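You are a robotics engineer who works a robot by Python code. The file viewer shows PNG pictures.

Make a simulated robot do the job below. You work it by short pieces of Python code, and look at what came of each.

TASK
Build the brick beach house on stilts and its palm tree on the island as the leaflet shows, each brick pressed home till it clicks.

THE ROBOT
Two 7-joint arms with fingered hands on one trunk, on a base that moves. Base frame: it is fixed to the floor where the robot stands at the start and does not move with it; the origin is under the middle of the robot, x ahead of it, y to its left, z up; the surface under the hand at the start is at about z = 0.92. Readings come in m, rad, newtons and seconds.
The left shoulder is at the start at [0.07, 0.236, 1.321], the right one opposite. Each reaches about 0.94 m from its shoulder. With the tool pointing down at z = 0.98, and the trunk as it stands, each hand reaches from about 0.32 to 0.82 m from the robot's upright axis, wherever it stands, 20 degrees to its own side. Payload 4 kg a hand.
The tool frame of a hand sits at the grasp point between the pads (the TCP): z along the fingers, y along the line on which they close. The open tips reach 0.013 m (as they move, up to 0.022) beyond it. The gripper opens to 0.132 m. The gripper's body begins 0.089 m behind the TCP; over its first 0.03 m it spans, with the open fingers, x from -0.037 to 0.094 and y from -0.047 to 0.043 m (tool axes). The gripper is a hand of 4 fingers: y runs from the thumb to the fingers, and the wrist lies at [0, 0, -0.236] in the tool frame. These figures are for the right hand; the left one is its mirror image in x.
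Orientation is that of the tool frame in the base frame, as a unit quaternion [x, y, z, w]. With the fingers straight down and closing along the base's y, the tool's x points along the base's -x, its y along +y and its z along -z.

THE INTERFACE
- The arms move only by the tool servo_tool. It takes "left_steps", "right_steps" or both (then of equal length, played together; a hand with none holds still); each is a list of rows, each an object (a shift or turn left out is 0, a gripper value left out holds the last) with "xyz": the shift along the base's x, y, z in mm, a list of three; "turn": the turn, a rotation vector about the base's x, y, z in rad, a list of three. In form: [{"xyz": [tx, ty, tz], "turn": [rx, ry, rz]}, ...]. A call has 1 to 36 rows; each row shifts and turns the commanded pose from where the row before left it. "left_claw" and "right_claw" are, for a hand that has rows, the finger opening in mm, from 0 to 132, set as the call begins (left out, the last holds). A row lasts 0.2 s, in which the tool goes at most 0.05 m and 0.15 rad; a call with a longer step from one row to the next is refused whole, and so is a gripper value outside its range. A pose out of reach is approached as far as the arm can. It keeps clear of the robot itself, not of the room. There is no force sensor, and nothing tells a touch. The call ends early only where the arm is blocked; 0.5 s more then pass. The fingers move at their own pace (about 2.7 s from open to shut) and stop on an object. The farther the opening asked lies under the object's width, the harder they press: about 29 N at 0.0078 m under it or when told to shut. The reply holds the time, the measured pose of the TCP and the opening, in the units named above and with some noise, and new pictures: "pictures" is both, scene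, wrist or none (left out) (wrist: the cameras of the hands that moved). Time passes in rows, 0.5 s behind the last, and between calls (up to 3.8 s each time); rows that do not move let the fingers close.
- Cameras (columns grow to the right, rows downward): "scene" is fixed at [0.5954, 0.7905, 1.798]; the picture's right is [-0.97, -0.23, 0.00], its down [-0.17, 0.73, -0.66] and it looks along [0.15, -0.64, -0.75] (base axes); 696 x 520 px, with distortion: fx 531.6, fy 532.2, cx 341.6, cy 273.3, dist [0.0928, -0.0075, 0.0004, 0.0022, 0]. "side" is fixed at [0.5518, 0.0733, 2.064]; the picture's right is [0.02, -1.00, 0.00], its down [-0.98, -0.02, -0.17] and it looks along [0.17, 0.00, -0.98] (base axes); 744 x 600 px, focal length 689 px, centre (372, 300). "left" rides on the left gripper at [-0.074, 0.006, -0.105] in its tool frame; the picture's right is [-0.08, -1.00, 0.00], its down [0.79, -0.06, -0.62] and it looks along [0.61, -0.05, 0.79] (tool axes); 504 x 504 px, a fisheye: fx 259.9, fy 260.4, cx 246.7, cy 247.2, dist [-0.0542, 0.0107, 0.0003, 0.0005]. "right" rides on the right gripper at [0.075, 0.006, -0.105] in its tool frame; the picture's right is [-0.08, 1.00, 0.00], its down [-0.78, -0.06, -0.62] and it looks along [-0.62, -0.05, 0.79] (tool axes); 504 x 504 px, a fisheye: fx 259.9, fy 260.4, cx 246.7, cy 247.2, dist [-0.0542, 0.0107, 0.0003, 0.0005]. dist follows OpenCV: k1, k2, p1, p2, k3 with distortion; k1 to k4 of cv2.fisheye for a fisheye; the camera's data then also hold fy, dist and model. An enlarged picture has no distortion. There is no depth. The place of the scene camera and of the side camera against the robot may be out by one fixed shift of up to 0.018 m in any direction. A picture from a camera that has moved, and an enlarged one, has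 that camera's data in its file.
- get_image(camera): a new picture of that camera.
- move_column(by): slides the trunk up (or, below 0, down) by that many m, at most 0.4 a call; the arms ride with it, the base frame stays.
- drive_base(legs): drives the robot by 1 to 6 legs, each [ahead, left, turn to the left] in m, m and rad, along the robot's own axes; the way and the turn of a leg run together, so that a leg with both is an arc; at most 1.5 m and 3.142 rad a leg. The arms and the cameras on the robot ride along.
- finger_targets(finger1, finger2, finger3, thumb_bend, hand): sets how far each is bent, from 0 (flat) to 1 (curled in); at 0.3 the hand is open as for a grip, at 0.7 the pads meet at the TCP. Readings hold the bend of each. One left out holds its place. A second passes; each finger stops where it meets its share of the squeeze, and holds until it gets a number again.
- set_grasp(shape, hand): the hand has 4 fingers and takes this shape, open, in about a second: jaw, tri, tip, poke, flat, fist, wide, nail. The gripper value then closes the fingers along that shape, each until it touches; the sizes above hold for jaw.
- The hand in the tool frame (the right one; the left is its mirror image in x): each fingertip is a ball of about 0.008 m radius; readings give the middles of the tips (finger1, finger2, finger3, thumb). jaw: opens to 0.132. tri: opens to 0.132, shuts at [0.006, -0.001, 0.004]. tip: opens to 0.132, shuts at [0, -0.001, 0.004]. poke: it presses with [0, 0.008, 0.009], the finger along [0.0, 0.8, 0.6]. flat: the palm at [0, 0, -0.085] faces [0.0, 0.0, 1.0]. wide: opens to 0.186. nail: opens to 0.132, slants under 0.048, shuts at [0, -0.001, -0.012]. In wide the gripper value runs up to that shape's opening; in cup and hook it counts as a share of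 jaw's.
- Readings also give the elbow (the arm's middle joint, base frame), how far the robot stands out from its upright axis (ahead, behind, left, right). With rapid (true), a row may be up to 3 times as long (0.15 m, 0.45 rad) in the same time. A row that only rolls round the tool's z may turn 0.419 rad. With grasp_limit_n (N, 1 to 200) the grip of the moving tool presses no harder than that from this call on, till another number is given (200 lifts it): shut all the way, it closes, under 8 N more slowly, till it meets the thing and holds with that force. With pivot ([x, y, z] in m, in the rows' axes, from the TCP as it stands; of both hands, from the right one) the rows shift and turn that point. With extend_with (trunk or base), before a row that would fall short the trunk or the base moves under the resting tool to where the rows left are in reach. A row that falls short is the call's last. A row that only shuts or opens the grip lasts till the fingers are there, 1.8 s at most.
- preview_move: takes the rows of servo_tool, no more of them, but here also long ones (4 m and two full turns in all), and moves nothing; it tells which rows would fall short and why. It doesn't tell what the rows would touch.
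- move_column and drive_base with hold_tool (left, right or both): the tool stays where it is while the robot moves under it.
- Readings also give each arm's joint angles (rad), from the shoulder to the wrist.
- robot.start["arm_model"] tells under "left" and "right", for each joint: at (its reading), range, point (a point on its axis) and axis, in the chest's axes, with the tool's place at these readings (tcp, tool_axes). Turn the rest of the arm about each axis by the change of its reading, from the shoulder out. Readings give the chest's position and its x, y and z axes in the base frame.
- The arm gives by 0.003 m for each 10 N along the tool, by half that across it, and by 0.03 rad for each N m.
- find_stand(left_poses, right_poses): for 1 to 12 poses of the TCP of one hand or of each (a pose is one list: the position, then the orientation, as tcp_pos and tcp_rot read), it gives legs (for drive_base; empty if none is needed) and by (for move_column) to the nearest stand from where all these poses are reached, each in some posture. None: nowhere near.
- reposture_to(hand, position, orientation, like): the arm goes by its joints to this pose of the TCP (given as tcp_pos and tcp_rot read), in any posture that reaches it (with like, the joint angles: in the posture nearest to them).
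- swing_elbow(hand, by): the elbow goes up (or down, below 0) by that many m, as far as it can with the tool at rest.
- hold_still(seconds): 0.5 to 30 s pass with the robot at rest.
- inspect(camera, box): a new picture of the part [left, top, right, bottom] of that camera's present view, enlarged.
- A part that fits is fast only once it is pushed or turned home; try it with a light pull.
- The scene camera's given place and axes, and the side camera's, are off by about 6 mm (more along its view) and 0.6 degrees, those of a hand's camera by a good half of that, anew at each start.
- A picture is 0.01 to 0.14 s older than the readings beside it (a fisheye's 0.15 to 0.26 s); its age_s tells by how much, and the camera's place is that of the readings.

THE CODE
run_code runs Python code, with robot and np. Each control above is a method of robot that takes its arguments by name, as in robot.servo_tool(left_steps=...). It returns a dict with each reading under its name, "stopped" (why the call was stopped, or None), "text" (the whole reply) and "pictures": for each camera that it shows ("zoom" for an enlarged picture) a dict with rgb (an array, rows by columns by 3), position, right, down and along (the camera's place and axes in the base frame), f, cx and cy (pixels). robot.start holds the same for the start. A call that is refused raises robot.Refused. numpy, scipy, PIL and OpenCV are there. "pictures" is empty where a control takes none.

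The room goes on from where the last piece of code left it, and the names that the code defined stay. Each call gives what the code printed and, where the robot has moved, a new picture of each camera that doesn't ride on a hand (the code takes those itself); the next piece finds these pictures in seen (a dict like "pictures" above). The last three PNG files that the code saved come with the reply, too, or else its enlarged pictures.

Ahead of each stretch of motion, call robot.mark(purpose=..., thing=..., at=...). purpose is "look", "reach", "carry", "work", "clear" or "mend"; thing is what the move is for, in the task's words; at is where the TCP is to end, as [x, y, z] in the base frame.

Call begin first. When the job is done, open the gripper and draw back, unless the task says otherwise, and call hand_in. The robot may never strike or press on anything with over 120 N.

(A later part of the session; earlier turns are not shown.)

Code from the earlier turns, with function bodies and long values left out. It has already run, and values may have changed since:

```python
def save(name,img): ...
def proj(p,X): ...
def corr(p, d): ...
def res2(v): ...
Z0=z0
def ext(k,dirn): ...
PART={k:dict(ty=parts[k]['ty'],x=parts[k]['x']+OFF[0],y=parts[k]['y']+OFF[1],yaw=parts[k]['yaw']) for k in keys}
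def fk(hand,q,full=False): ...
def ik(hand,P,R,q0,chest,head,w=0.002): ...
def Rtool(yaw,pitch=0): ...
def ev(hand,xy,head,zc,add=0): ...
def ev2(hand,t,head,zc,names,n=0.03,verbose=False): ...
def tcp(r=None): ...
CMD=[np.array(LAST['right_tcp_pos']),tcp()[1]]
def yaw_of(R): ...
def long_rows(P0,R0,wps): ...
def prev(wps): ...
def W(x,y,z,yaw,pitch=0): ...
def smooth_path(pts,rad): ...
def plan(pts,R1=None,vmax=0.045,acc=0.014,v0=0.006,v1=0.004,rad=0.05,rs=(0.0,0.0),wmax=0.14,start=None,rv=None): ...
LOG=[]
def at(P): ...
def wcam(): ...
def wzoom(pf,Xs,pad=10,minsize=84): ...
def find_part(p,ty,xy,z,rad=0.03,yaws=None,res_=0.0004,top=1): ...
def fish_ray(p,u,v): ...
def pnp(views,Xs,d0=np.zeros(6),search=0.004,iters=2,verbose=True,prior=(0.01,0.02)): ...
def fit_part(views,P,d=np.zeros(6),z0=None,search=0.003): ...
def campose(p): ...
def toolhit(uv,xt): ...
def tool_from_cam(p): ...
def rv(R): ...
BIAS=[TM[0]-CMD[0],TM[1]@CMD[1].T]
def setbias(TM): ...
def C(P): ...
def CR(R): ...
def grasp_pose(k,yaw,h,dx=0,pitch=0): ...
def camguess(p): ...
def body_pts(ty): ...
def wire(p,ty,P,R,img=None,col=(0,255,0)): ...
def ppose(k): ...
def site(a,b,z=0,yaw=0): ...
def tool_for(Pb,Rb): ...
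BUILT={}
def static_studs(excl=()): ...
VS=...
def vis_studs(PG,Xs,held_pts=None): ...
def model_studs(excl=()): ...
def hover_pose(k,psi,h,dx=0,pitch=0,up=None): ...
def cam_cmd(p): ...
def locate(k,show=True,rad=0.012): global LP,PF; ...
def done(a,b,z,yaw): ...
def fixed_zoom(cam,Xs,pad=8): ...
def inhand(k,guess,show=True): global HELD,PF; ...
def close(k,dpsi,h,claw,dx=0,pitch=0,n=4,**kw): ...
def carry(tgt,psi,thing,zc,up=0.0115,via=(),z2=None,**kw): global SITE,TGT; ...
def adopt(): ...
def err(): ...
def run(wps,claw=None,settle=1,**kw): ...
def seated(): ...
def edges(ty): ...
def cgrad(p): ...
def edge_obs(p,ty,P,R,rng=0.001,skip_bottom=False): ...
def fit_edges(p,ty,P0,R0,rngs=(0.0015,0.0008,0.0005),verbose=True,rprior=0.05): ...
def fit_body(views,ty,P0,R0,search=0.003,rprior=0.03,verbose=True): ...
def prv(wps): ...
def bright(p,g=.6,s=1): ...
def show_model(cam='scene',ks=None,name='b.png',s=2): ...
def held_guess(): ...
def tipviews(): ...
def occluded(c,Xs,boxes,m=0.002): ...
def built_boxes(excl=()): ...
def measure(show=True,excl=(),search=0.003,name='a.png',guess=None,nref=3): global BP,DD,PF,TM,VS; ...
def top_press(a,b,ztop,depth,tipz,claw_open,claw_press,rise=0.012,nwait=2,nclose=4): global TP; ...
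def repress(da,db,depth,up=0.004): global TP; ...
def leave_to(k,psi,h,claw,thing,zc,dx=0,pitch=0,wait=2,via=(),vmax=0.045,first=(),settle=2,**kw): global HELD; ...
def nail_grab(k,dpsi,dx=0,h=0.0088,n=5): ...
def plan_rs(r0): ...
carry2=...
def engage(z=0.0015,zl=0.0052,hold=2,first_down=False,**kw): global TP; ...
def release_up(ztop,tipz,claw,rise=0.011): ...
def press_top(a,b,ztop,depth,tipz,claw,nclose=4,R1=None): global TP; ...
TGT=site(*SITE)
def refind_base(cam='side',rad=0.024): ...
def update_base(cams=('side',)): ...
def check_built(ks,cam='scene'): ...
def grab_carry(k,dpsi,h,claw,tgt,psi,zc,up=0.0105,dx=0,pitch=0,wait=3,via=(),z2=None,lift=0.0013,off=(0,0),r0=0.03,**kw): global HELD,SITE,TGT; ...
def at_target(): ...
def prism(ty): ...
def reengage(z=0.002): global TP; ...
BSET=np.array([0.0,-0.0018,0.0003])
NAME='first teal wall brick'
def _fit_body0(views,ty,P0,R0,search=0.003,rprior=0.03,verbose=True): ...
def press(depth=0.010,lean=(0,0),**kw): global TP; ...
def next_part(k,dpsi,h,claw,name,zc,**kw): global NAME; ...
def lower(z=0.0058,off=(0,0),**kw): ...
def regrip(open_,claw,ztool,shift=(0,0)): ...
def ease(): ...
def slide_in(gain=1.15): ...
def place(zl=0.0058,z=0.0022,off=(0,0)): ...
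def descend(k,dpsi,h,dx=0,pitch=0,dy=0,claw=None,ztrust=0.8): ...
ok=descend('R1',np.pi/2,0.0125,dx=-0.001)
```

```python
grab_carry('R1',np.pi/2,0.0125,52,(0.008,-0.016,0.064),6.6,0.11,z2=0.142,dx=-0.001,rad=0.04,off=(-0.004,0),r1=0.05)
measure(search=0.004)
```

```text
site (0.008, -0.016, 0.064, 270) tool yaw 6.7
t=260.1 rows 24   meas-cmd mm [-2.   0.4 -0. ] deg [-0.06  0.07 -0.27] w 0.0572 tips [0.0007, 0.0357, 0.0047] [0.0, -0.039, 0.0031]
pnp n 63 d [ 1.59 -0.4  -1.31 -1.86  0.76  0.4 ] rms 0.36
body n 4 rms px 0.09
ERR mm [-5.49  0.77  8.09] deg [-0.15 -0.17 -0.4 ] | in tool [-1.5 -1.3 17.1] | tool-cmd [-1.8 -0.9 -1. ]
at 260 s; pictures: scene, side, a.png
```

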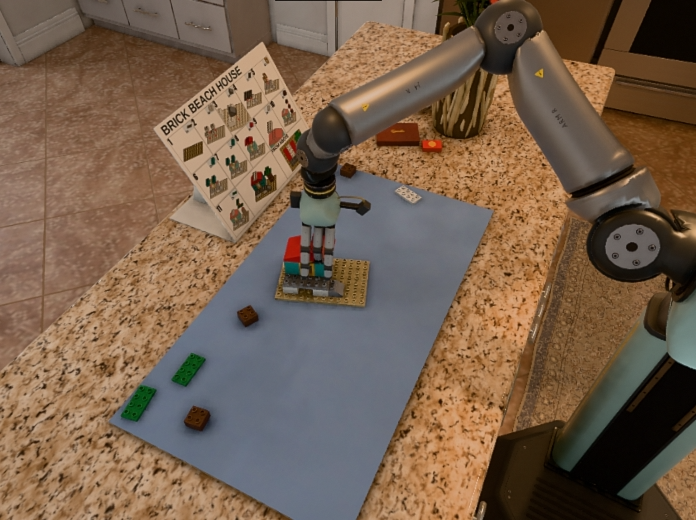

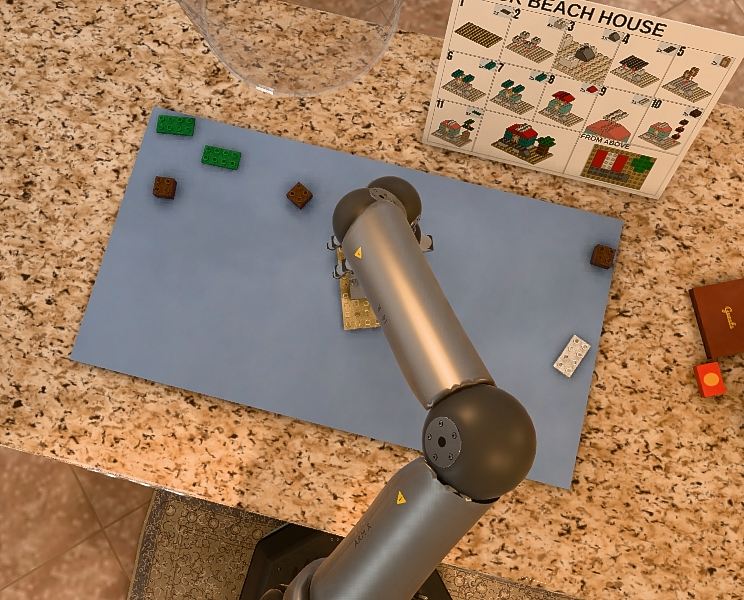

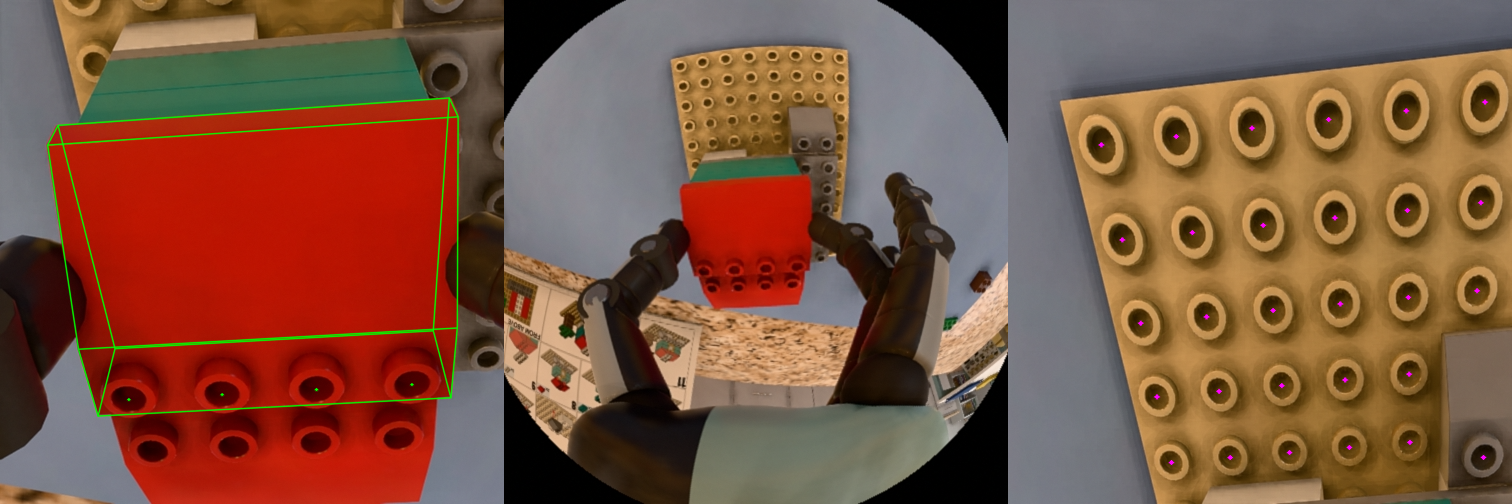

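```python
LSET=np.array([-0.0006,-0.0003,-0.0004])
ok=place(off=(-0.0002,0));print(ok)
if ok: press(0.015)
```

```text
t=260.9 rows 4   meas-cmd mm [-0.7 -0.6  0.1] deg [ 0.15  0.02 -0.21] w 0.0572 tips [0.0007, 0.0357, 0.0047] [0.0, -0.039, 0.0031]
pnp n 61 d [ 2.23  0.5  -1.71 -0.92  4.41 -0.66] rms 0.39
body n 4 rms px 0.12
ERR mm [0.09 0.14 5.32] deg [ 0.44 -0.51  0.16] | in tool [-1.3 -1.2 16.9] | tool-cmd [-0.8 -0.4 -1.3]
t=261.6 rows 3   meas-cmd mm [-0.4  0.4  0.4] deg [-0.07 -0.02 -0.15] w 0.0572 tips [0.0007, 0.0357, 0.0047] [0.0, -0.039, 0.0031]
pnp n 61 d [ 2.59  0.06 -1.22 -0.05  5.38 -0.53] rms 0.44
body n 4 rms px 0.1
ERR mm [ 0.31 -0.01  3.83] deg [-0.07 -0.36  0.14] | in tool [-1.3 -1.2 16.8] | tool-cmd [-0.5 -0.4  0.2]
True
t=263.3 rows 7   meas-cmd mm [ 0.2  0.5 12.3] deg [ 0.15 -0.61 -0.24] w 0.0579 tips [0.0, 0.0346, 0.004] [0.0, -0.039, 0.0031]
pnp n 59 d [ 2.38 -0.04 -1.31 -2.08  1.29 -0.88] rms 0.49
at 263 s; pictures: scene, side, a.png
```

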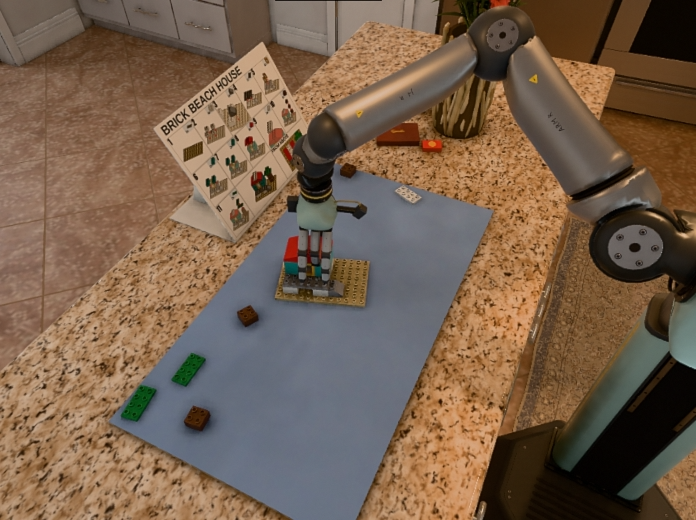

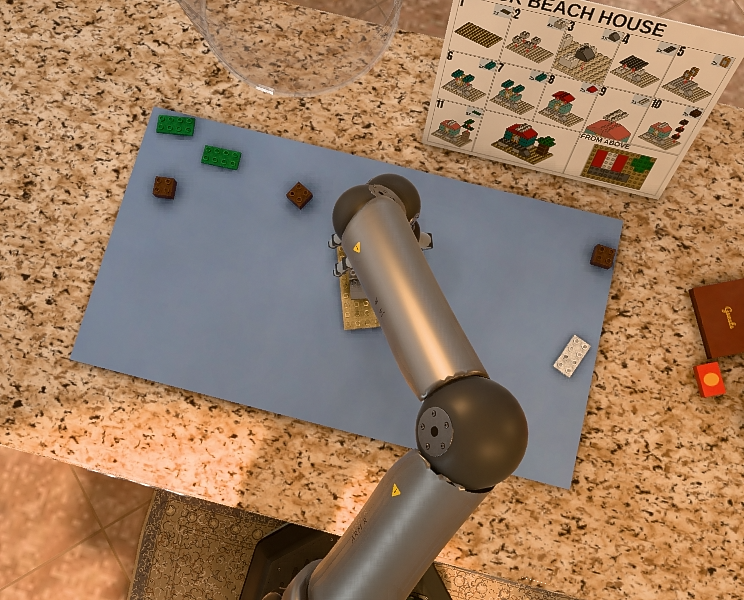

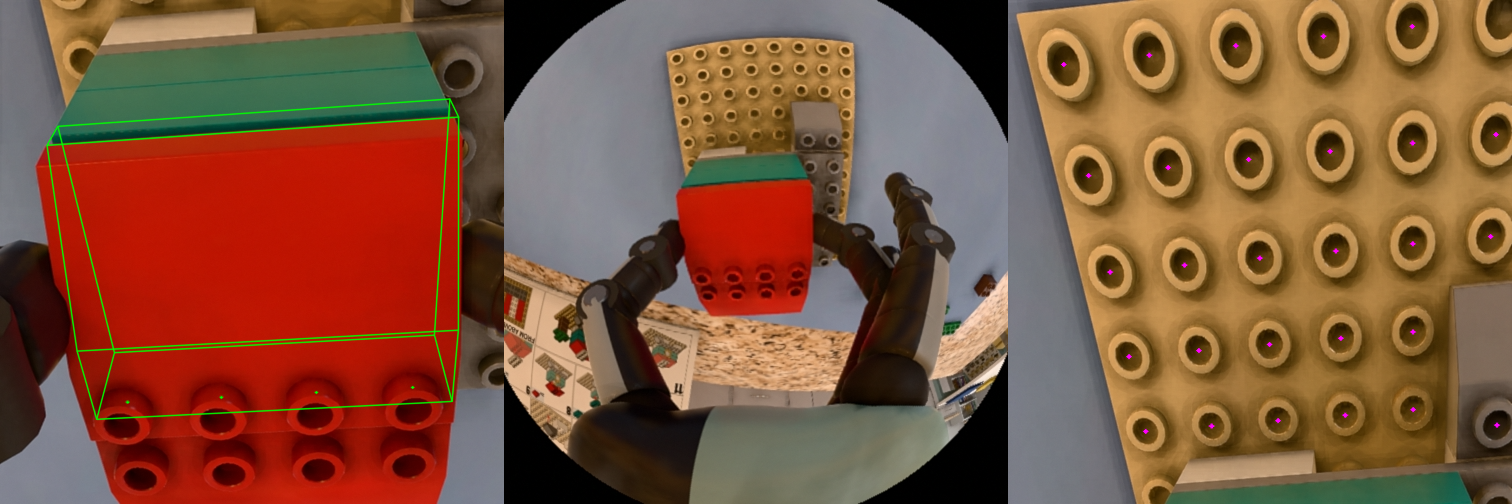

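```python
measure(guess=(TGT[0]+[0,0,0.003],TGT[1]),search=0.003)
```

```text
pnp n 59 d [ 2.41 -0.09 -1.32 -1.79  1.42 -0.87] rms 0.51
body n 4 rms px 0.02
ERR mm [ 0.22 -0.    2.47] deg [0.15 0.05 0.06] | in tool [-1.4 -1.6 11.4] | tool-cmd [-0.7  0.  12.3]
at 263 s; pictures: a.png
```

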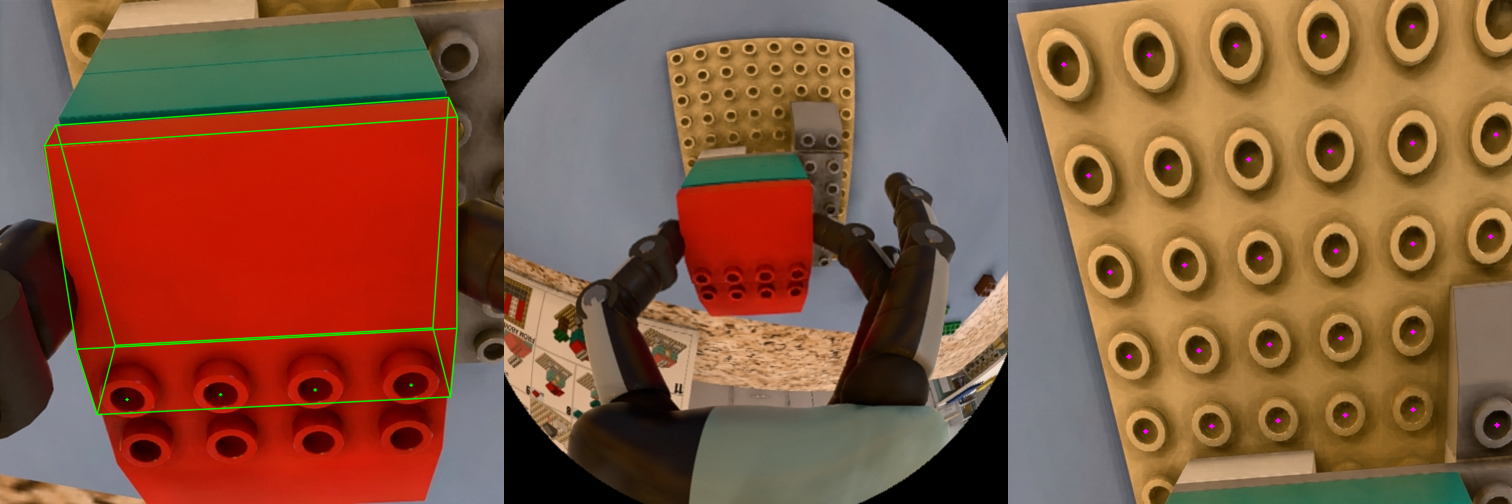

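```python
for c0,c1,r in LOG:
    d=(np.array(r['right_tcp_pos'])-c0)*1000
    if d[2]>6: print(round(r['clock'],1),d.round(1),r['right_shape'],r['right_grip_width'],r['right_fingertips'][1],r['right_fingertips'][3])
```

```text
20.1 [-0.2 -2.3  7.1] tip 0.0294 [-0.0004, 0.021, 0.0041] [-0.0001, -0.0208, 0.0016]
20.8 [-0.1 -2.8  8.1] tip 0.0296 [-0.0004, 0.021, 0.0041] [-0.0001, -0.0208, 0.0016]
35.2 [ 0.5 -1.5  8.6] tip 0.0288 [-0.0008, 0.0201, 0.0034] [0.0004, -0.0211, 0.0019]
48.3 [ 0.9 -2.5 13.4] tip 0.0301 [-0.0009, 0.0215, 0.0045] [0.0001, -0.0205, 0.0023]
54.2 [-0.2 -0.9  9.3] tip 0.0286 [-0.0001, 0.021, 0.0035] [-0.0003, -0.0212, 0.0017]
65.5 [ 0.9  0.1 10.2] tip 0.0295 [-0.0006, 0.0202, 0.0037] [0.0005, -0.0224, 0.0032]
78.4 [ 0.6 -1.9 11.1] tip 0.0283 [0.0001, 0.0222, 0.0034] [0.0007, -0.0212, 0.0022]
86.6 [-3.1 -2.8  6.8] tip 0.076 [-0.0007, 0.0461, 0.0053] [0.0005, -0.0476, 0.0035]
109.3 [-2.2 -0.2 14.1] nail 0.0083 [0.0002, 0.0096, -0.013] [-0.0001, -0.01, -0.0148]
111.6 [-4.8 -1.3 15.9] nail 0.0121 [0.0001, 0.0126, -0.0103] [0.0004, -0.0125, -0.0158]
134.7 [ 5.8  0.6 15.8] nail 0.0076 [0.0004, 0.0104, -0.0129] [-0.0002, -0.0108, -0.0143]
137.0 [-2.8 -1.4 12.6] nail 0.0077 [-0.0001, 0.0062, -0.0163] [-0.0003, -0.007, -0.019]
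150.5 [ 0.6 -0.2  7.4] tip 0.0296 [0.0004, 0.0199, 0.0042] [-0.0003, -0.0219, 0.0016]
168.0 [ 0.2 -0.8 10.2] tip 0.0295 [-0.0005, 0.0198, 0.004] [-0.0006, -0.0215, 0.0022]
182.3 [ 0.1 -1.7 11.9] tip 0.0569 [0.0001, 0.0358, 0.0042] [-0.0002, -0.0385, 0.0034]
195.5 [ 0.1 -0.5 13.3] tip 0.0573 [0.0009, 0.0353, 0.0029] [-0.0004, -0.0394, 0.0028]
201.5 [-0.4 -0.3 11.8] tip 0.0573 [-0.0003, 0.0362, 0.0039] [-0.0002, -0.039, 0.0035]
218.1 [-0.1 -0.5 14.3] tip 0.0581 [0.0004, 0.0375, 0.0052] [-0.0001, -0.0378, 0.0033]
232.4 [-0.2  0.6 12.2] tip 0.0582 [0.0003, 0.0363, 0.0038] [-0.0005, -0.0377, 0.0023]
247.1 [-0.9  0.2 11.8] tip 0.0573 [0.0003, 0.0356, 0.0042] [0.0005, -0.0389, 0.0036]
263.3 [ 0.2  0.5 12.3] tip 0.0579 [0.0, 0.0346, 0.004] [0.0, -0.039, 0.0031]
at 263 s; pictures: none, as the robot has not moved
```

```python
ease()
BIAS[0]=np.array([-0.0007,-0.0003,0.0003]);BIAS[1]=np.eye(3)
top_press(0.003,-0.016,0.064+0.015,0.0175,0.0125,72,0,rise=0.011,nwait=1,nclose=6)
measure(guess=(TGT[0]+[0,0,0.001],TGT[1]),search=0.003)
```

```text
t=264.1 rows 2   meas-cmd mm [0.3 1.2 3.8] deg [ 0.24 -0.26 -0.02] w 0.058 tips [0.0, 0.0346, 0.004] [-0.0005, -0.0398, 0.0031]
t=265.3 rows 3   meas-cmd mm [-1.7  1.2  0.4] deg [ 0.11 -0.04 -0.13] w 0.0754 tips [0.0, 0.0405, 0.0049] [-0.0013, -0.05, 0.0035]
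t=271.3 rows 15   meas-cmd mm [-2.2  0.1 18.6] deg [-0.05 -1.08 -0.24] w 0.0 tips [0.0003, 0.0044, 0.0041] [0.0002, -0.0069, 0.0016]
pnp n 63 d [ 2.97  0.59 -0.8   0.27  2.01 -0.38] rms 0.36
at 271 s; pictures: scene, side, a.png
```

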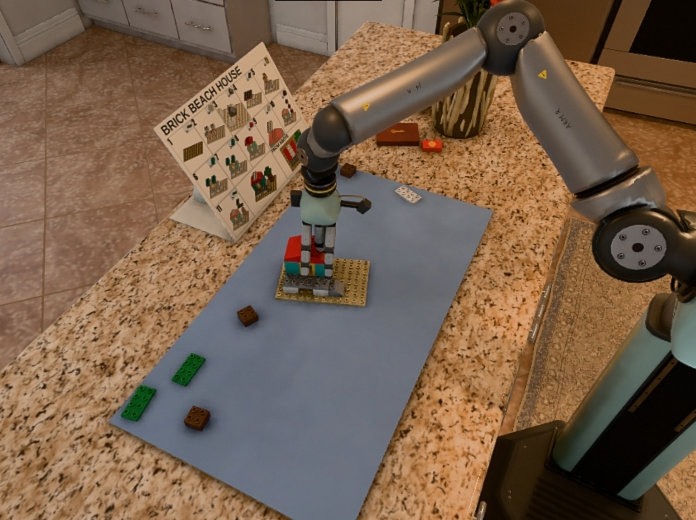

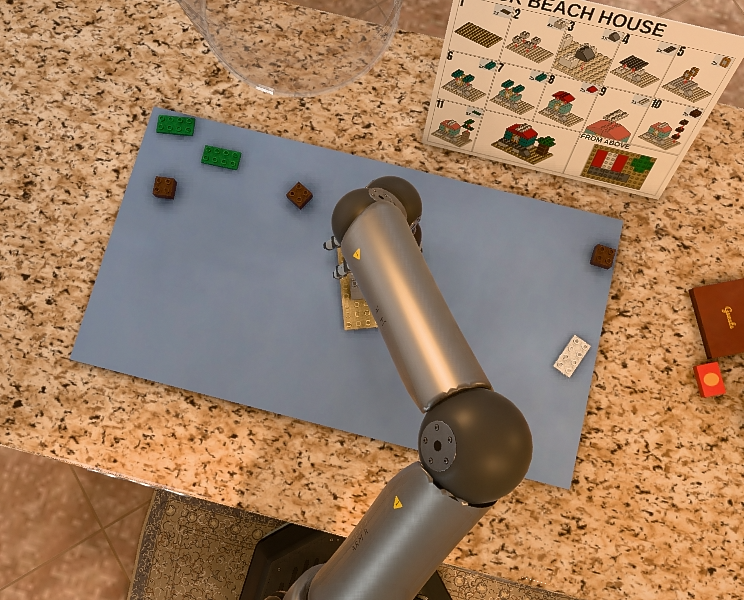

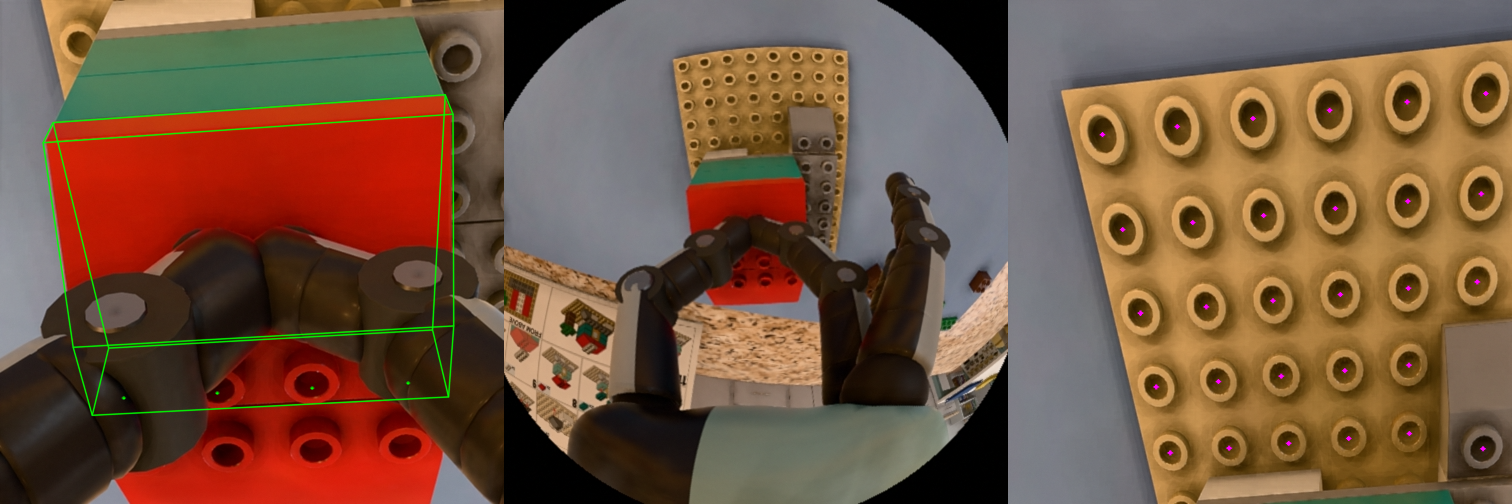

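```python
at_target()
q=corr(VS[0],DD)
eo=edge_obs(q,'s34',*TGT,0.0008)
for ie in sorted(set(e[3] for e in eo)):
    d=[((proj(q,TGT[0]+TGT[1]@e[0])-e[1])@e[2]) for e in eo if e[3]==ie];print(ie,len(d),np.round(np.median(d),2))
print('px/mm',q['f']/np.linalg.norm(q['position']-TGT[0])/1000)
save('a.png',np.hstack([wire(q,'s34',*TGT),bright(q,.7,1)['rgb']]))
```

```text
studs vs seated (mm, in plane): [[0.11, -0.07]]
0 53 2.77
6 34 1.6
7 2 0.34
8 6 0.26
10 21 0.85
11 22 -1.26
12 53 0.11
13 6 0.81
14 6 -2.03
px/mm 5.530255539680412
at 271 s; pictures: a.png
```

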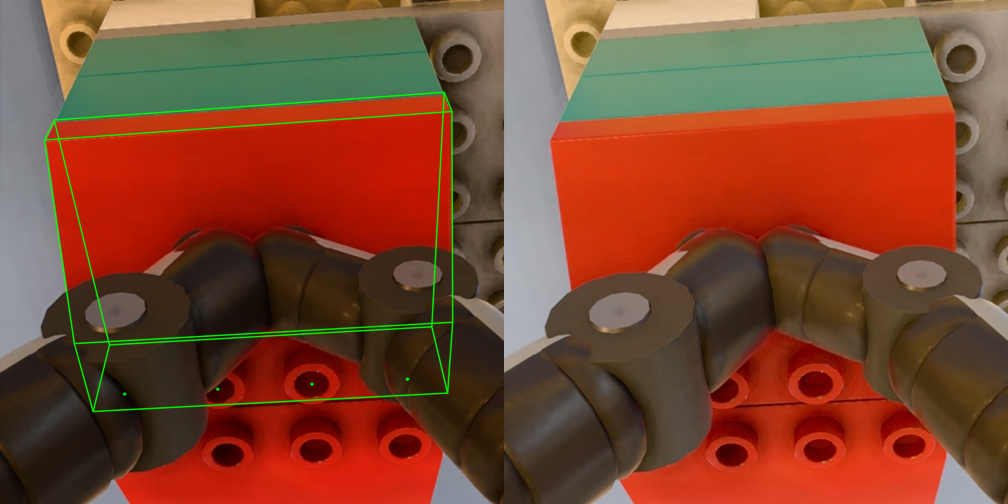

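```python
done(*SITE)
P1=np.r_[CMD[0][:2],Z0+0.128]
robot.mark(purpose='clear',thing=NAME,at=at(P1))
run(plan([P1],vmax=0.02,v0=0.008,v1=0.006),settle=0)
NAME='white ridge plate';PINCH=np.array([0,-0.0008,-0.008]);BIAS[0]=BSET.copy();BIAS[1]=np.eye(3);HELD=None
psi=PART['WP']['yaw'];G,GR=grasp_pose('WP',psi,0.0088)
robot.mark(purpose='reach',thing=NAME,at=at(C(G)))
LAST=robot.set_grasp(shape='nail',hand='right')
Hv=C(G)+[0,0,0.03]
run(plan([np.r_[Hv[:2]*0.35+P1[:2]*0.65,Z0+0.135],np.r_[Hv[:2],Z0+0.075],Hv],CR(GR),rs=(0.01,0.03),rad=0.04,v1=0.003),claw=42,settle=2)
locate('WP');update_base(('side','scene'));qs=check_built(['R1','R2'])
print(LAST['right_fingertips'])
```

```text
t=272.5 rows 4   meas-cmd mm [0.6 1.1 0.2] deg [ 0.23 -0.03 -0.13] w 0.0 tips [0.0003, 0.0044, 0.0041] [-0.0007, -0.0073, 0.0017]
t=278.5 rows 14   meas-cmd mm [-2.   0.8  1.6] deg [-0.    0.   -0.25] w 0.0415 tips [0.0002, 0.0288, -0.0109] [-0.0002, -0.0312, -0.012]
body n 8 rms px 0.11
WP score 0.3 seen-map mm [ 3.5 -2.5 -0.3] yaw 0.14
base n 134 moved mm [-0.46 -0.67] deg -0.04 rms 0.17
R1 n 4 dz min/max -0.03 0.04 mean [-0.05 -0.02 -0.01]
R2 n 4 dz min/max 0.0 0.08 mean [-0.1   0.05  0.03]
[[0.0225, 0.1006, -0.0104], [0.0002, 0.0288, -0.0109], [-0.0233, 0.0992, -0.0096], [-0.0002, -0.0312, -0.012]]
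at 278 s; pictures: scene, side, a.png
```

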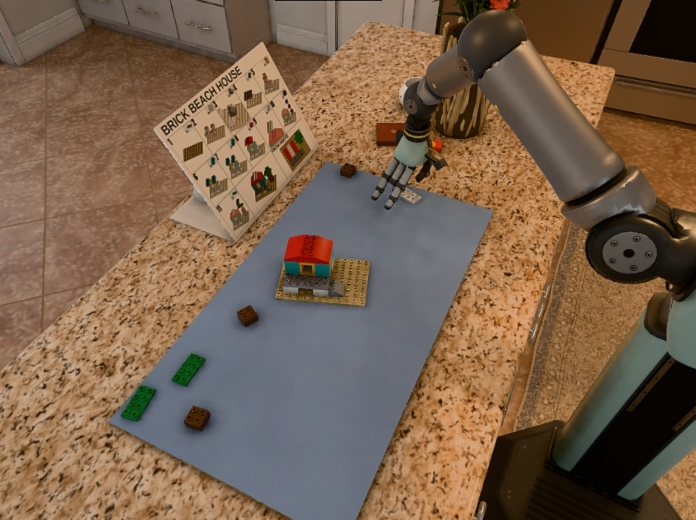

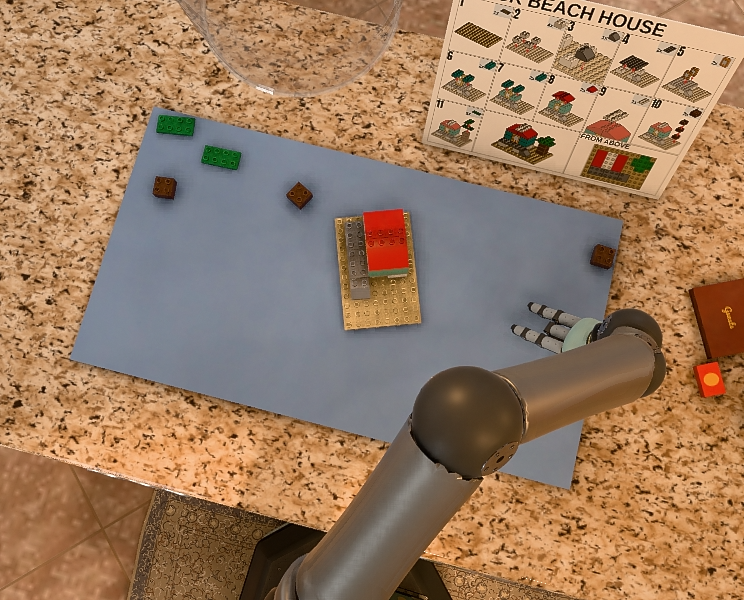

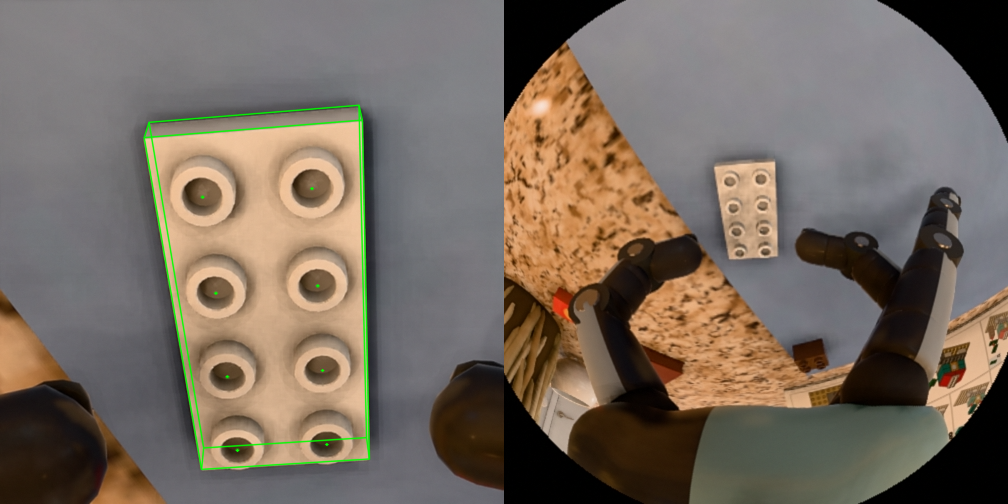

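```python
for c0,c1,r in LOG:
    if r['right_shape']=='nail' and r['clock']<140:
        print(round(r['clock'],1),'cmd z',round((c0[2]-Z0)*1000,1),'meas z',round((r['right_tcp_pos'][2]-Z0)*1000,1),r['right_grip_width'],r['right_fingertips'][1],r['right_fingertips'][3],r['right_fingertips'][0])
save('b.png',np.hstack(tipviews()))
```

```text
96.1 cmd z 30.2 meas z 31.7 0.0536 [0.0003, 0.0346, -0.0076] [-0.0001, -0.0361, -0.0089] [0.0234, 0.1034, -0.0127]
97.3 cmd z -0.6 meas z 3.3 0.0532 [0.0003, 0.0346, -0.0076] [-0.0001, -0.0373, -0.0093] [0.023, 0.1021, -0.0117]
99.0 cmd z 0.2 meas z 1.2 0.0394 [0.0004, 0.0282, -0.0113] [-0.0002, -0.0307, -0.0116] [0.0231, 0.0946, -0.0048]
100.1 cmd z 16.2 meas z 17.5 0.0394 [0.0004, 0.0282, -0.0113] [-0.0002, -0.0307, -0.0116] [0.0231, 0.0872, -0.0002]
103.0 cmd z 41.5 meas z 42.9 0.0394 [0.0004, 0.0282, -0.0113] [-0.0002, -0.0307, -0.0116] [0.0231, 0.0872, -0.0002]
104.1 cmd z 31.2 meas z 30.8 0.0394 [0.0004, 0.0282, -0.0113] [-0.0002, -0.0307, -0.0116] [0.0231, 0.0872, -0.0002]
105.1 cmd z 27.5 meas z 31.0 0.0395 [0.0004, 0.0282, -0.0113] [-0.0002, -0.0307, -0.0116] [0.0231, 0.0872, -0.0002]
106.4 cmd z 40.8 meas z 41.4 0.0494 [-0.0001, 0.0315, -0.0102] [0.0004, -0.0342, -0.0131] [0.0234, 0.0947, -0.0058]
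109.3 cmd z 15.8 meas z 30.0 0.0083 [0.0002, 0.0096, -0.013] [-0.0001, -0.01, -0.0148] [0.023, 0.102, -0.0119]
111.6 cmd z 13.8 meas z 29.8 0.0121 [0.0001, 0.0126, -0.0103] [0.0004, -0.0125, -0.0158] [0.023, 0.102, -0.0119]
112.5 cmd z 33.8 meas z 35.9 0.0051 [0.0007, 0.0109, -0.0121] [0.0003, -0.0139, -0.0092] [0.023, 0.102, -0.0119]
117.4 cmd z 24.2 meas z 25.8 0.053 [-0.0003, 0.0339, -0.0066] [0.0005, -0.0365, -0.0086] [0.023, 0.102, -0.0119]
118.5 cmd z -0.6 meas z 2.4 0.0528 [-0.0003, 0.0339, -0.0066] [0.0005, -0.0365, -0.0086] [0.023, 0.102, -0.0119]
120.6 cmd z 0.4 meas z 2.5 0.039 [0.0005, 0.0279, -0.0103] [0.0004, -0.0293, -0.0121] [0.0234, 0.091, -0.0023]
121.8 cmd z 16.4 meas z 17.4 0.039 [0.0005, 0.0279, -0.0103] [0.0004, -0.0293, -0.0121] [0.0229, 0.086, 0.0002]
126.6 cmd z 39.6 meas z 38.6 0.0389 [-0.0001, 0.0273, -0.0103] [0.0004, -0.0293, -0.0121] [0.0229, 0.086, 0.0002]
127.5 cmd z 34.3 meas z 35.7 0.0389 [-0.0001, 0.0273, -0.0103] [0.0004, -0.0293, -0.0121] [0.0229, 0.086, 0.0002]
128.8 cmd z 28.9 meas z 32.3 0.0397 [0.0001, 0.0279, -0.0113] [-0.0004, -0.0306, -0.0123] [0.0229, 0.086, 0.0002]
129.5 cmd z 31.3 meas z 32.8 0.0396 [0.0001, 0.0279, -0.0113] [0.0002, -0.03, -0.0125] [0.0229, 0.086, 0.0002]
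131.8 cmd z 40.8 meas z 40.5 0.0494 [-0.0002, 0.0321, -0.0109] [0.0001, -0.0342, -0.0116] [0.0229, 0.099, -0.0078]
134.7 cmd z 13.8 meas z 29.6 0.0076 [0.0004, 0.0104, -0.0129] [-0.0002, -0.0108, -0.0143] [0.0229, 0.099, -0.0078]
137.0 cmd z 13.8 meas z 26.4 0.0077 [-0.0001, 0.0062, -0.0163] [-0.0003, -0.007, -0.019] [0.0222, 0.0892, -0.0008]
138.5 cmd z 61.8 meas z 61.4 0.0157 [-0.0003, 0.009, -0.0178] [-0.0006, -0.0153, -0.0187] [0.0237, 0.1027, -0.0117]
at 278 s; pictures: b.png
```

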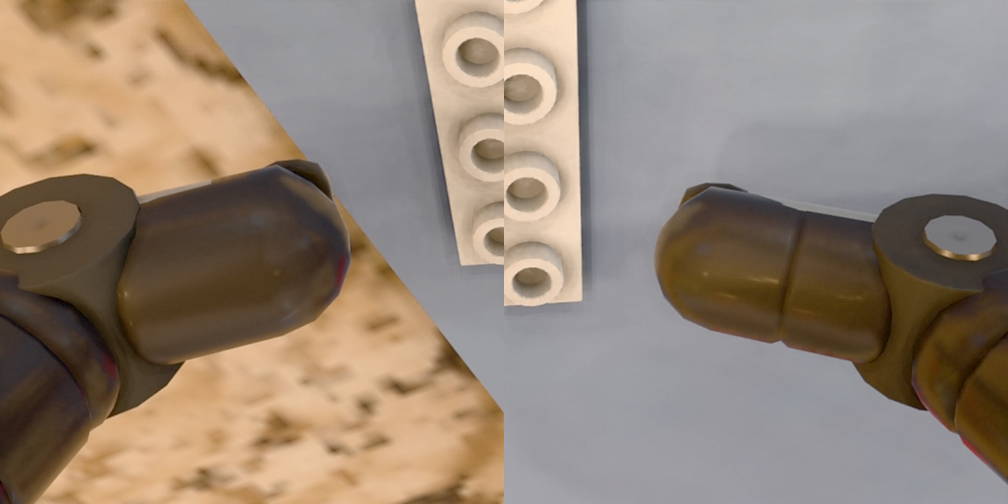

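```python
ok=descend('WP',0,0.0068);print(ok,BIAS[0],(CMD[0][2]-Z0)*1000)
save('b.png',np.hstack(tipviews()))
```

```text
t=280.0 rows 6   meas-cmd mm [-0.7  0.8  0.5] deg [ 0.05  0.04 -0.34] w 0.0415 tips [0.0002, 0.0288, -0.0109] [-0.0002, -0.0312, -0.012]
body n 8 rms px 0.11
WP score 0.3 seen-map mm [-0.3 -0.2  0.6] yaw -0.1
left to go [-0.3 -0.2  0.5]
True [-0.0032  0.0009 -0.0002] -1.5048975470616233
at 280 s; pictures: scene, side, a.png, b.png
```

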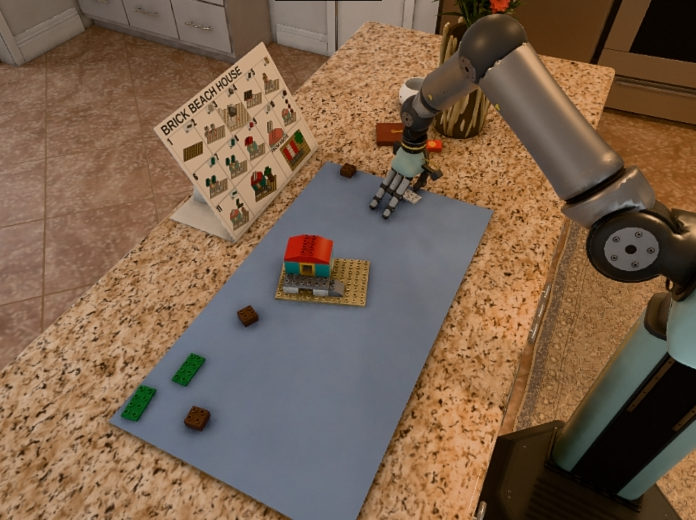

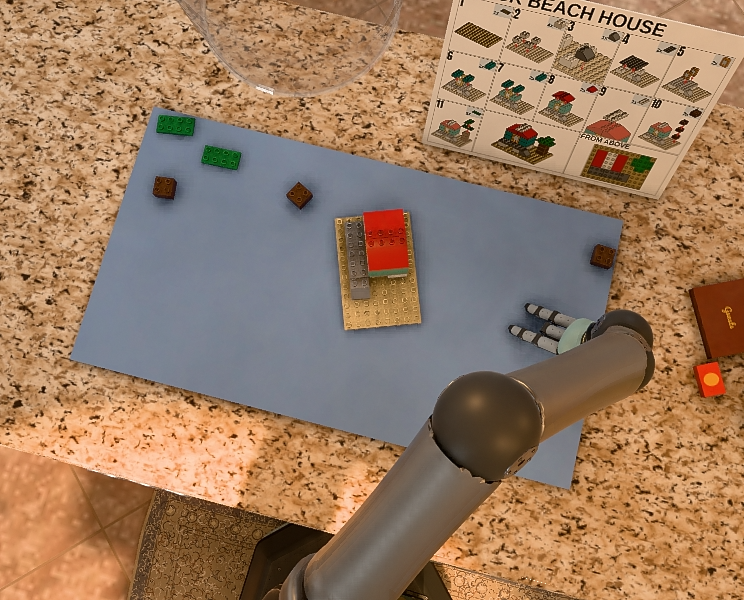

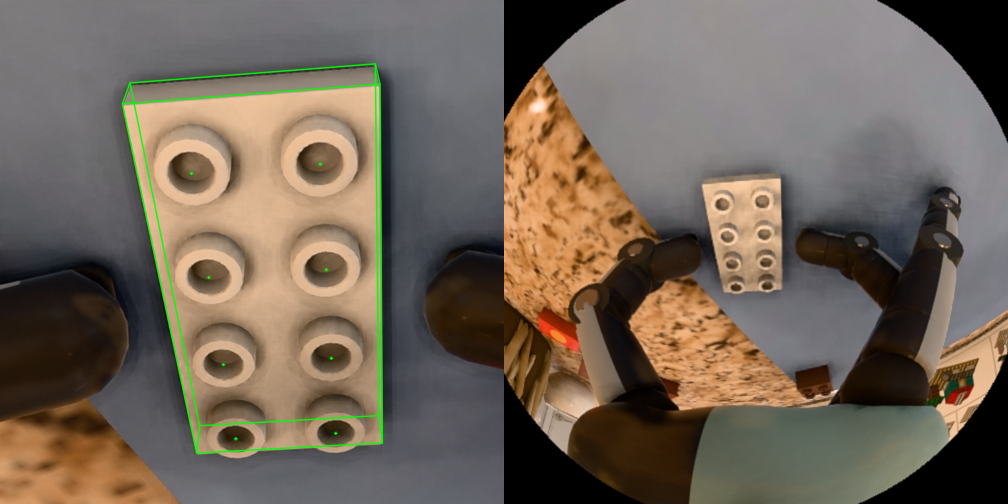

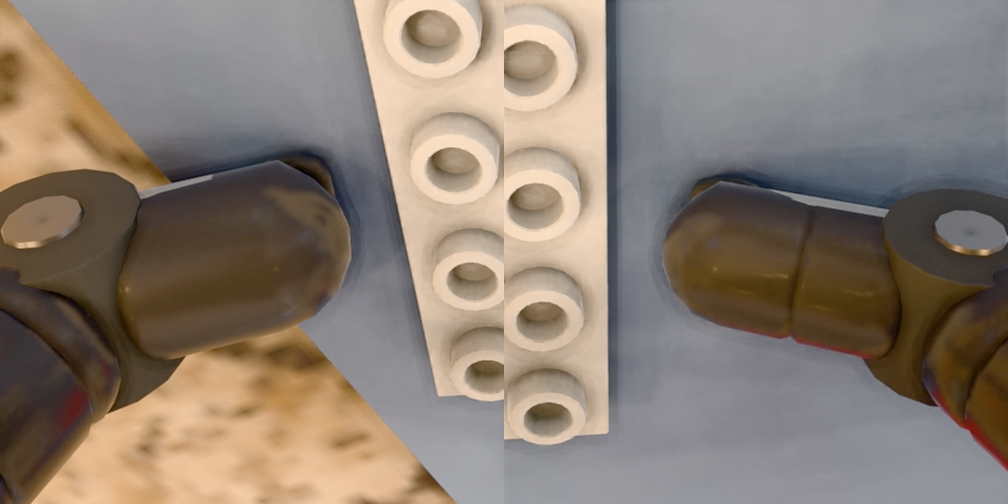

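```python
run([(CMD[0]+[0,0,0.0002],CMD[1])]*5,claw=0,grasp_limit_n=5,settle=0)
inhand('WP',ppose('WP'));print(LAST['right_fingertips'])
if LAST['right_grip_width']<0.028 and LAST['right_grip_width']>0.018:
    robot.mark(purpose='carry',thing=NAME,at=at(site(0.032,-0.016,0.0832)[0]))
    P0=CMD[0].copy();run([(P0+[0,0,z],CMD[1]) for z in(0.003,0.009,0.016)],settle=1)
    inhand('WP',held_guess())
```

```text
t=281.9 rows 5   meas-cmd mm [-0.8  1.8  1.1] deg [ 0.42 -0.32 -0.23] w 0.0239 tips [0.0007, 0.0189, -0.0109] [-0.0002, -0.0246, -0.0137]
body n 8 rms px 0.14
in tool [ 0.3 -2.8 -0. ] moved [-1.1 -1.3 -1.5] [ 0.1 -0.4 -0.1]
[[0.0227, 0.0951, -0.0045], [0.0007, 0.0189, -0.0109], [-0.0229, 0.0953, -0.005], [-0.0002, -0.0246, -0.0137]]
t=282.8 rows 4   meas-cmd mm [-2.2  1.  -0.2] deg [-0.01 -0.18 -0.23] w 0.0234 tips [0.0007, 0.0189, -0.0109] [0.0004, -0.0241, -0.0122]
body n 8 rms px 0.13
in tool [ 0.2 -2.5  0.4] moved [ 0.2  0.3 -0.4] [ 0.  -0.1 -0.2]
at 283 s; pictures: scene, side, g.png
```

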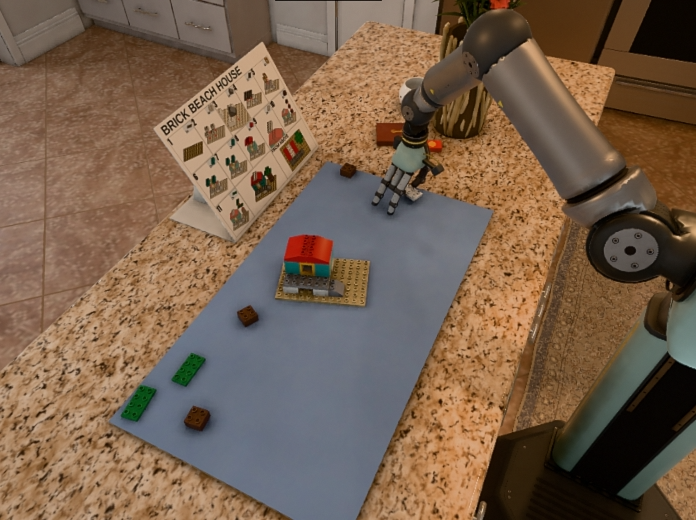

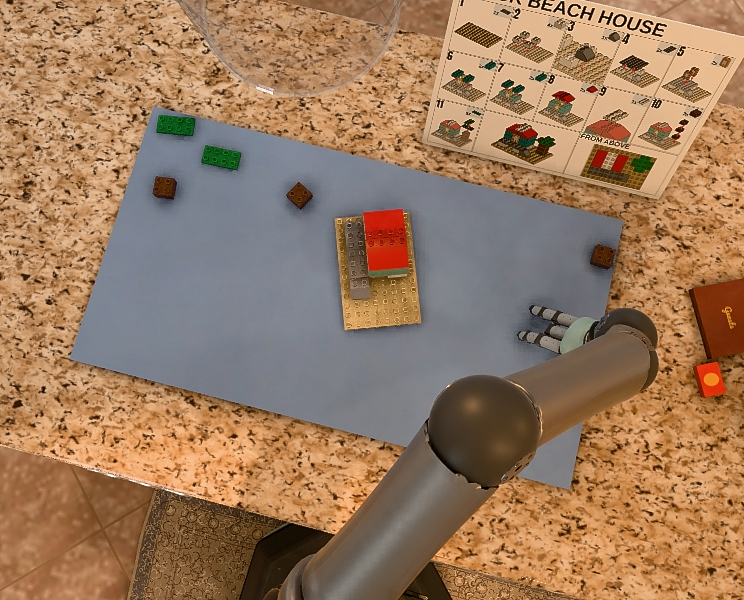

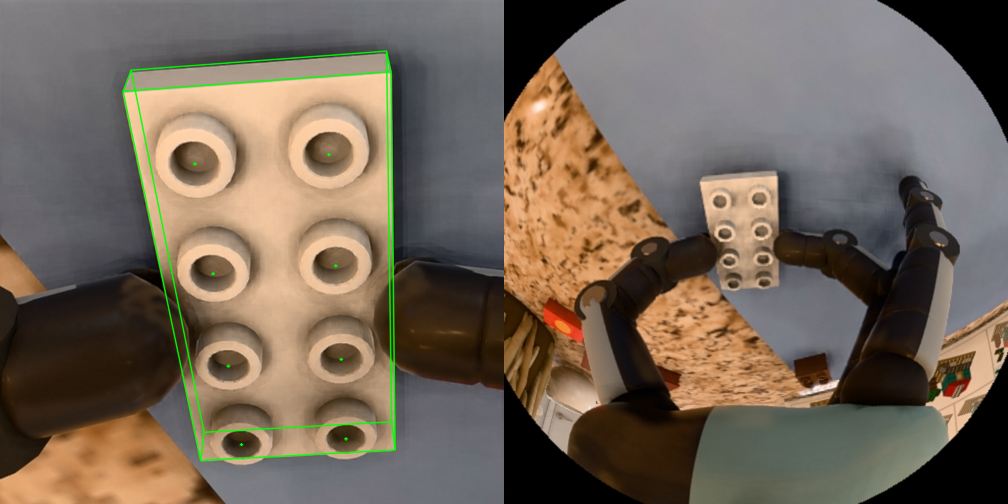

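```python
carry2((0.032,-0.016,0.0832),-83.4,0.115,z2=0.13,rad=0.04,vmax=0.035,acc=0.01)
measure(search=0.004)
```

```text
site (0.032, -0.016, 0.0832, 270) tool yaw -83.2
t=286.7 rows 19   meas-cmd mm [-1.7 -0.6 -1.9] deg [-0.22 -0.09  0.06] w 0.0234 tips [0.0007, 0.0189, -0.0109] [0.0004, -0.0241, -0.0122]
pnp n 58 d [ 1.64 -2.16 -2.13  4.09  1.9  -1.08] rms 0.27
body n 8 rms px 0.3
ERR mm [0.03 2.15 9.16] deg [0.08 0.2  0.01] | in tool [ 0.1 -2.5  0.5] | tool-cmd [-0.2  0.1 -1.1]
at 287 s; pictures: scene, side, a.png
```

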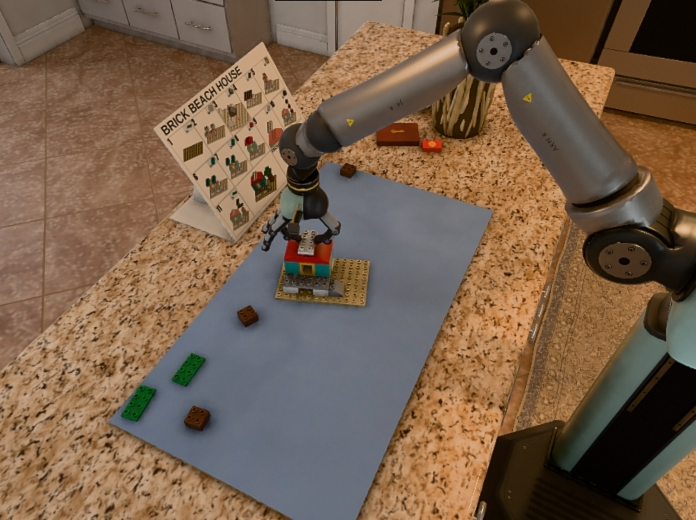

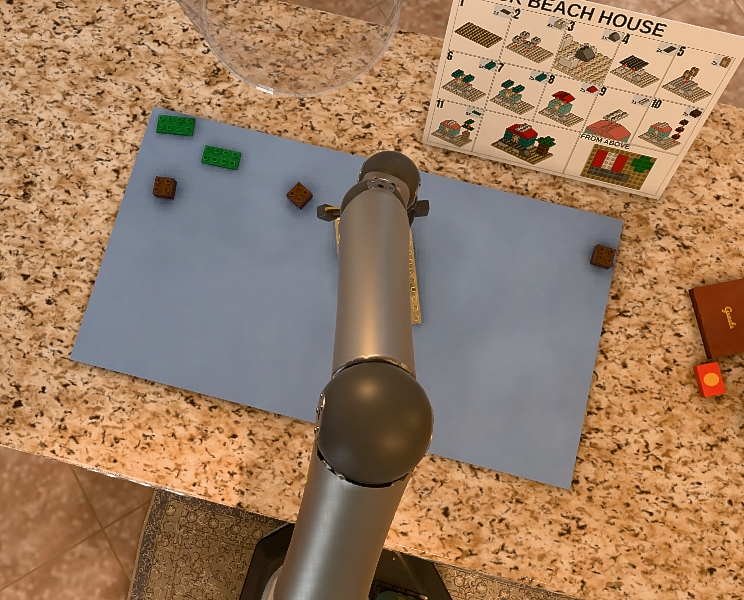

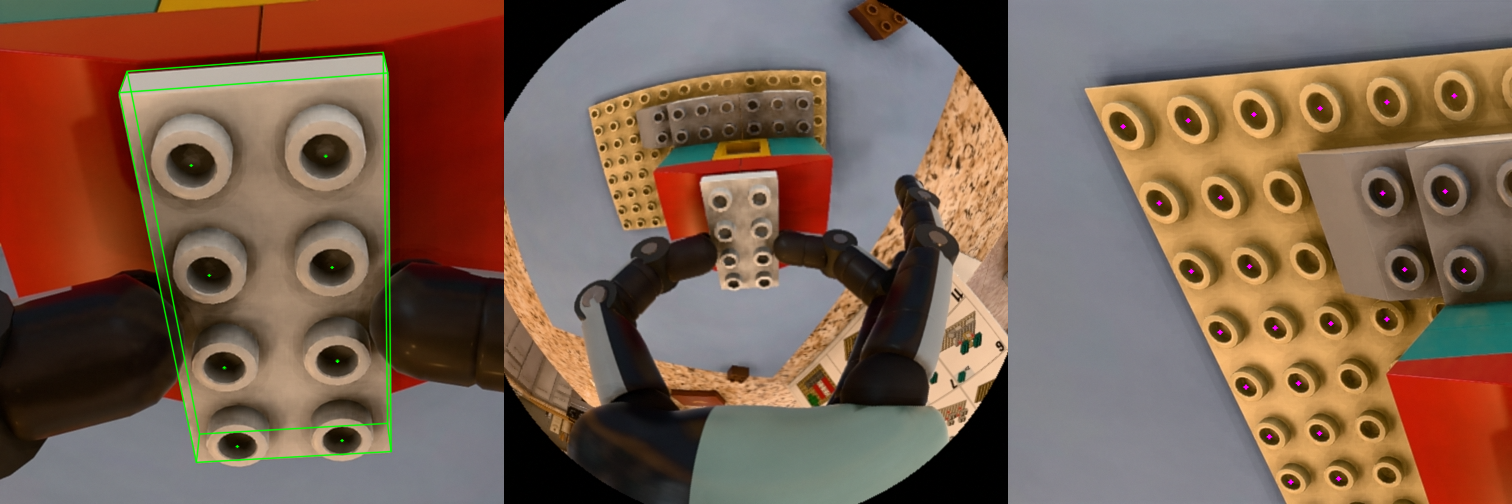

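```python
LSET=np.array([-0.0002,0.0002,-0.0006])
lower(0.0058)
def roof_check():
    q=corr(VS[0],DD);out=[]
    for k in ['R1','R2']:
        P,R=site(*BUILT[k][1:]);eo=edge_obs(q,'s34',P,R,0.0008)
        for ie in sorted(set(e[3] for e in eo)):
            es=[e for e in eo if e[3]==ie]
            if len(es)>8:
                d=[((proj(q,P+R@e[0])-e[1])@e[2]) for e in es];print(k,ie,len(d),np.round(np.median(d),2),np.round(np.std(d),2),es[0][2].round(2))
    im=bright(q,.7,1)['rgb'].copy()
    for k in ['R1','R2']: im=wire(q,'s34',*site(*BUILT[k][1:]),img=im)
    save('b.png',im)
roof_check()
```

```text
t=287.6 rows 4   meas-cmd mm [-0.8  0.8 -0.5] deg [-0.05 -0.28  0.07] w 0.0235 tips [0.0007, 0.0189, -0.0109] [0.0004, -0.0241, -0.0122]
pnp n 56 d [ 1.92 -2.36 -2.28  3.29  1.55 -0.27] rms 0.3
body n 8 rms px 0.23
ERR mm [-0.15  0.08  5.15] deg [ 0.12 -0.32  0.06] | in tool [ 0.1 -2.5  0.6] | tool-cmd [-0.3  0.3 -1.4]
R1 1 15 -2.97 0.09 [0.08 1.  ]
R1 3 22 1.94 2.18 [-1.   0.1]
R1 7 13 3.19 0.22 [-0.08 -1.  ]
R1 8 11 -0.75 1.9 [-0.06 -1.  ]
R1 10 16 3.52 1.37 [ 0.07 -1.  ]
R1 11 15 0.27 1.48 [ 0.2  -0.98]
R2 5 12 0.22 0.21 [-1.   -0.06]
R2 7 10 -0.57 2.49 [0.06 1.  ]
R2 8 13 -3.32 0.64 [0.08 1.  ]
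R2 10 13 0.1 1.15 [0.31 0.95]
R2 11 13 -2.14 0.59 [0.21 0.98]
at 288 s; pictures: scene, side, a.png, b.png
```

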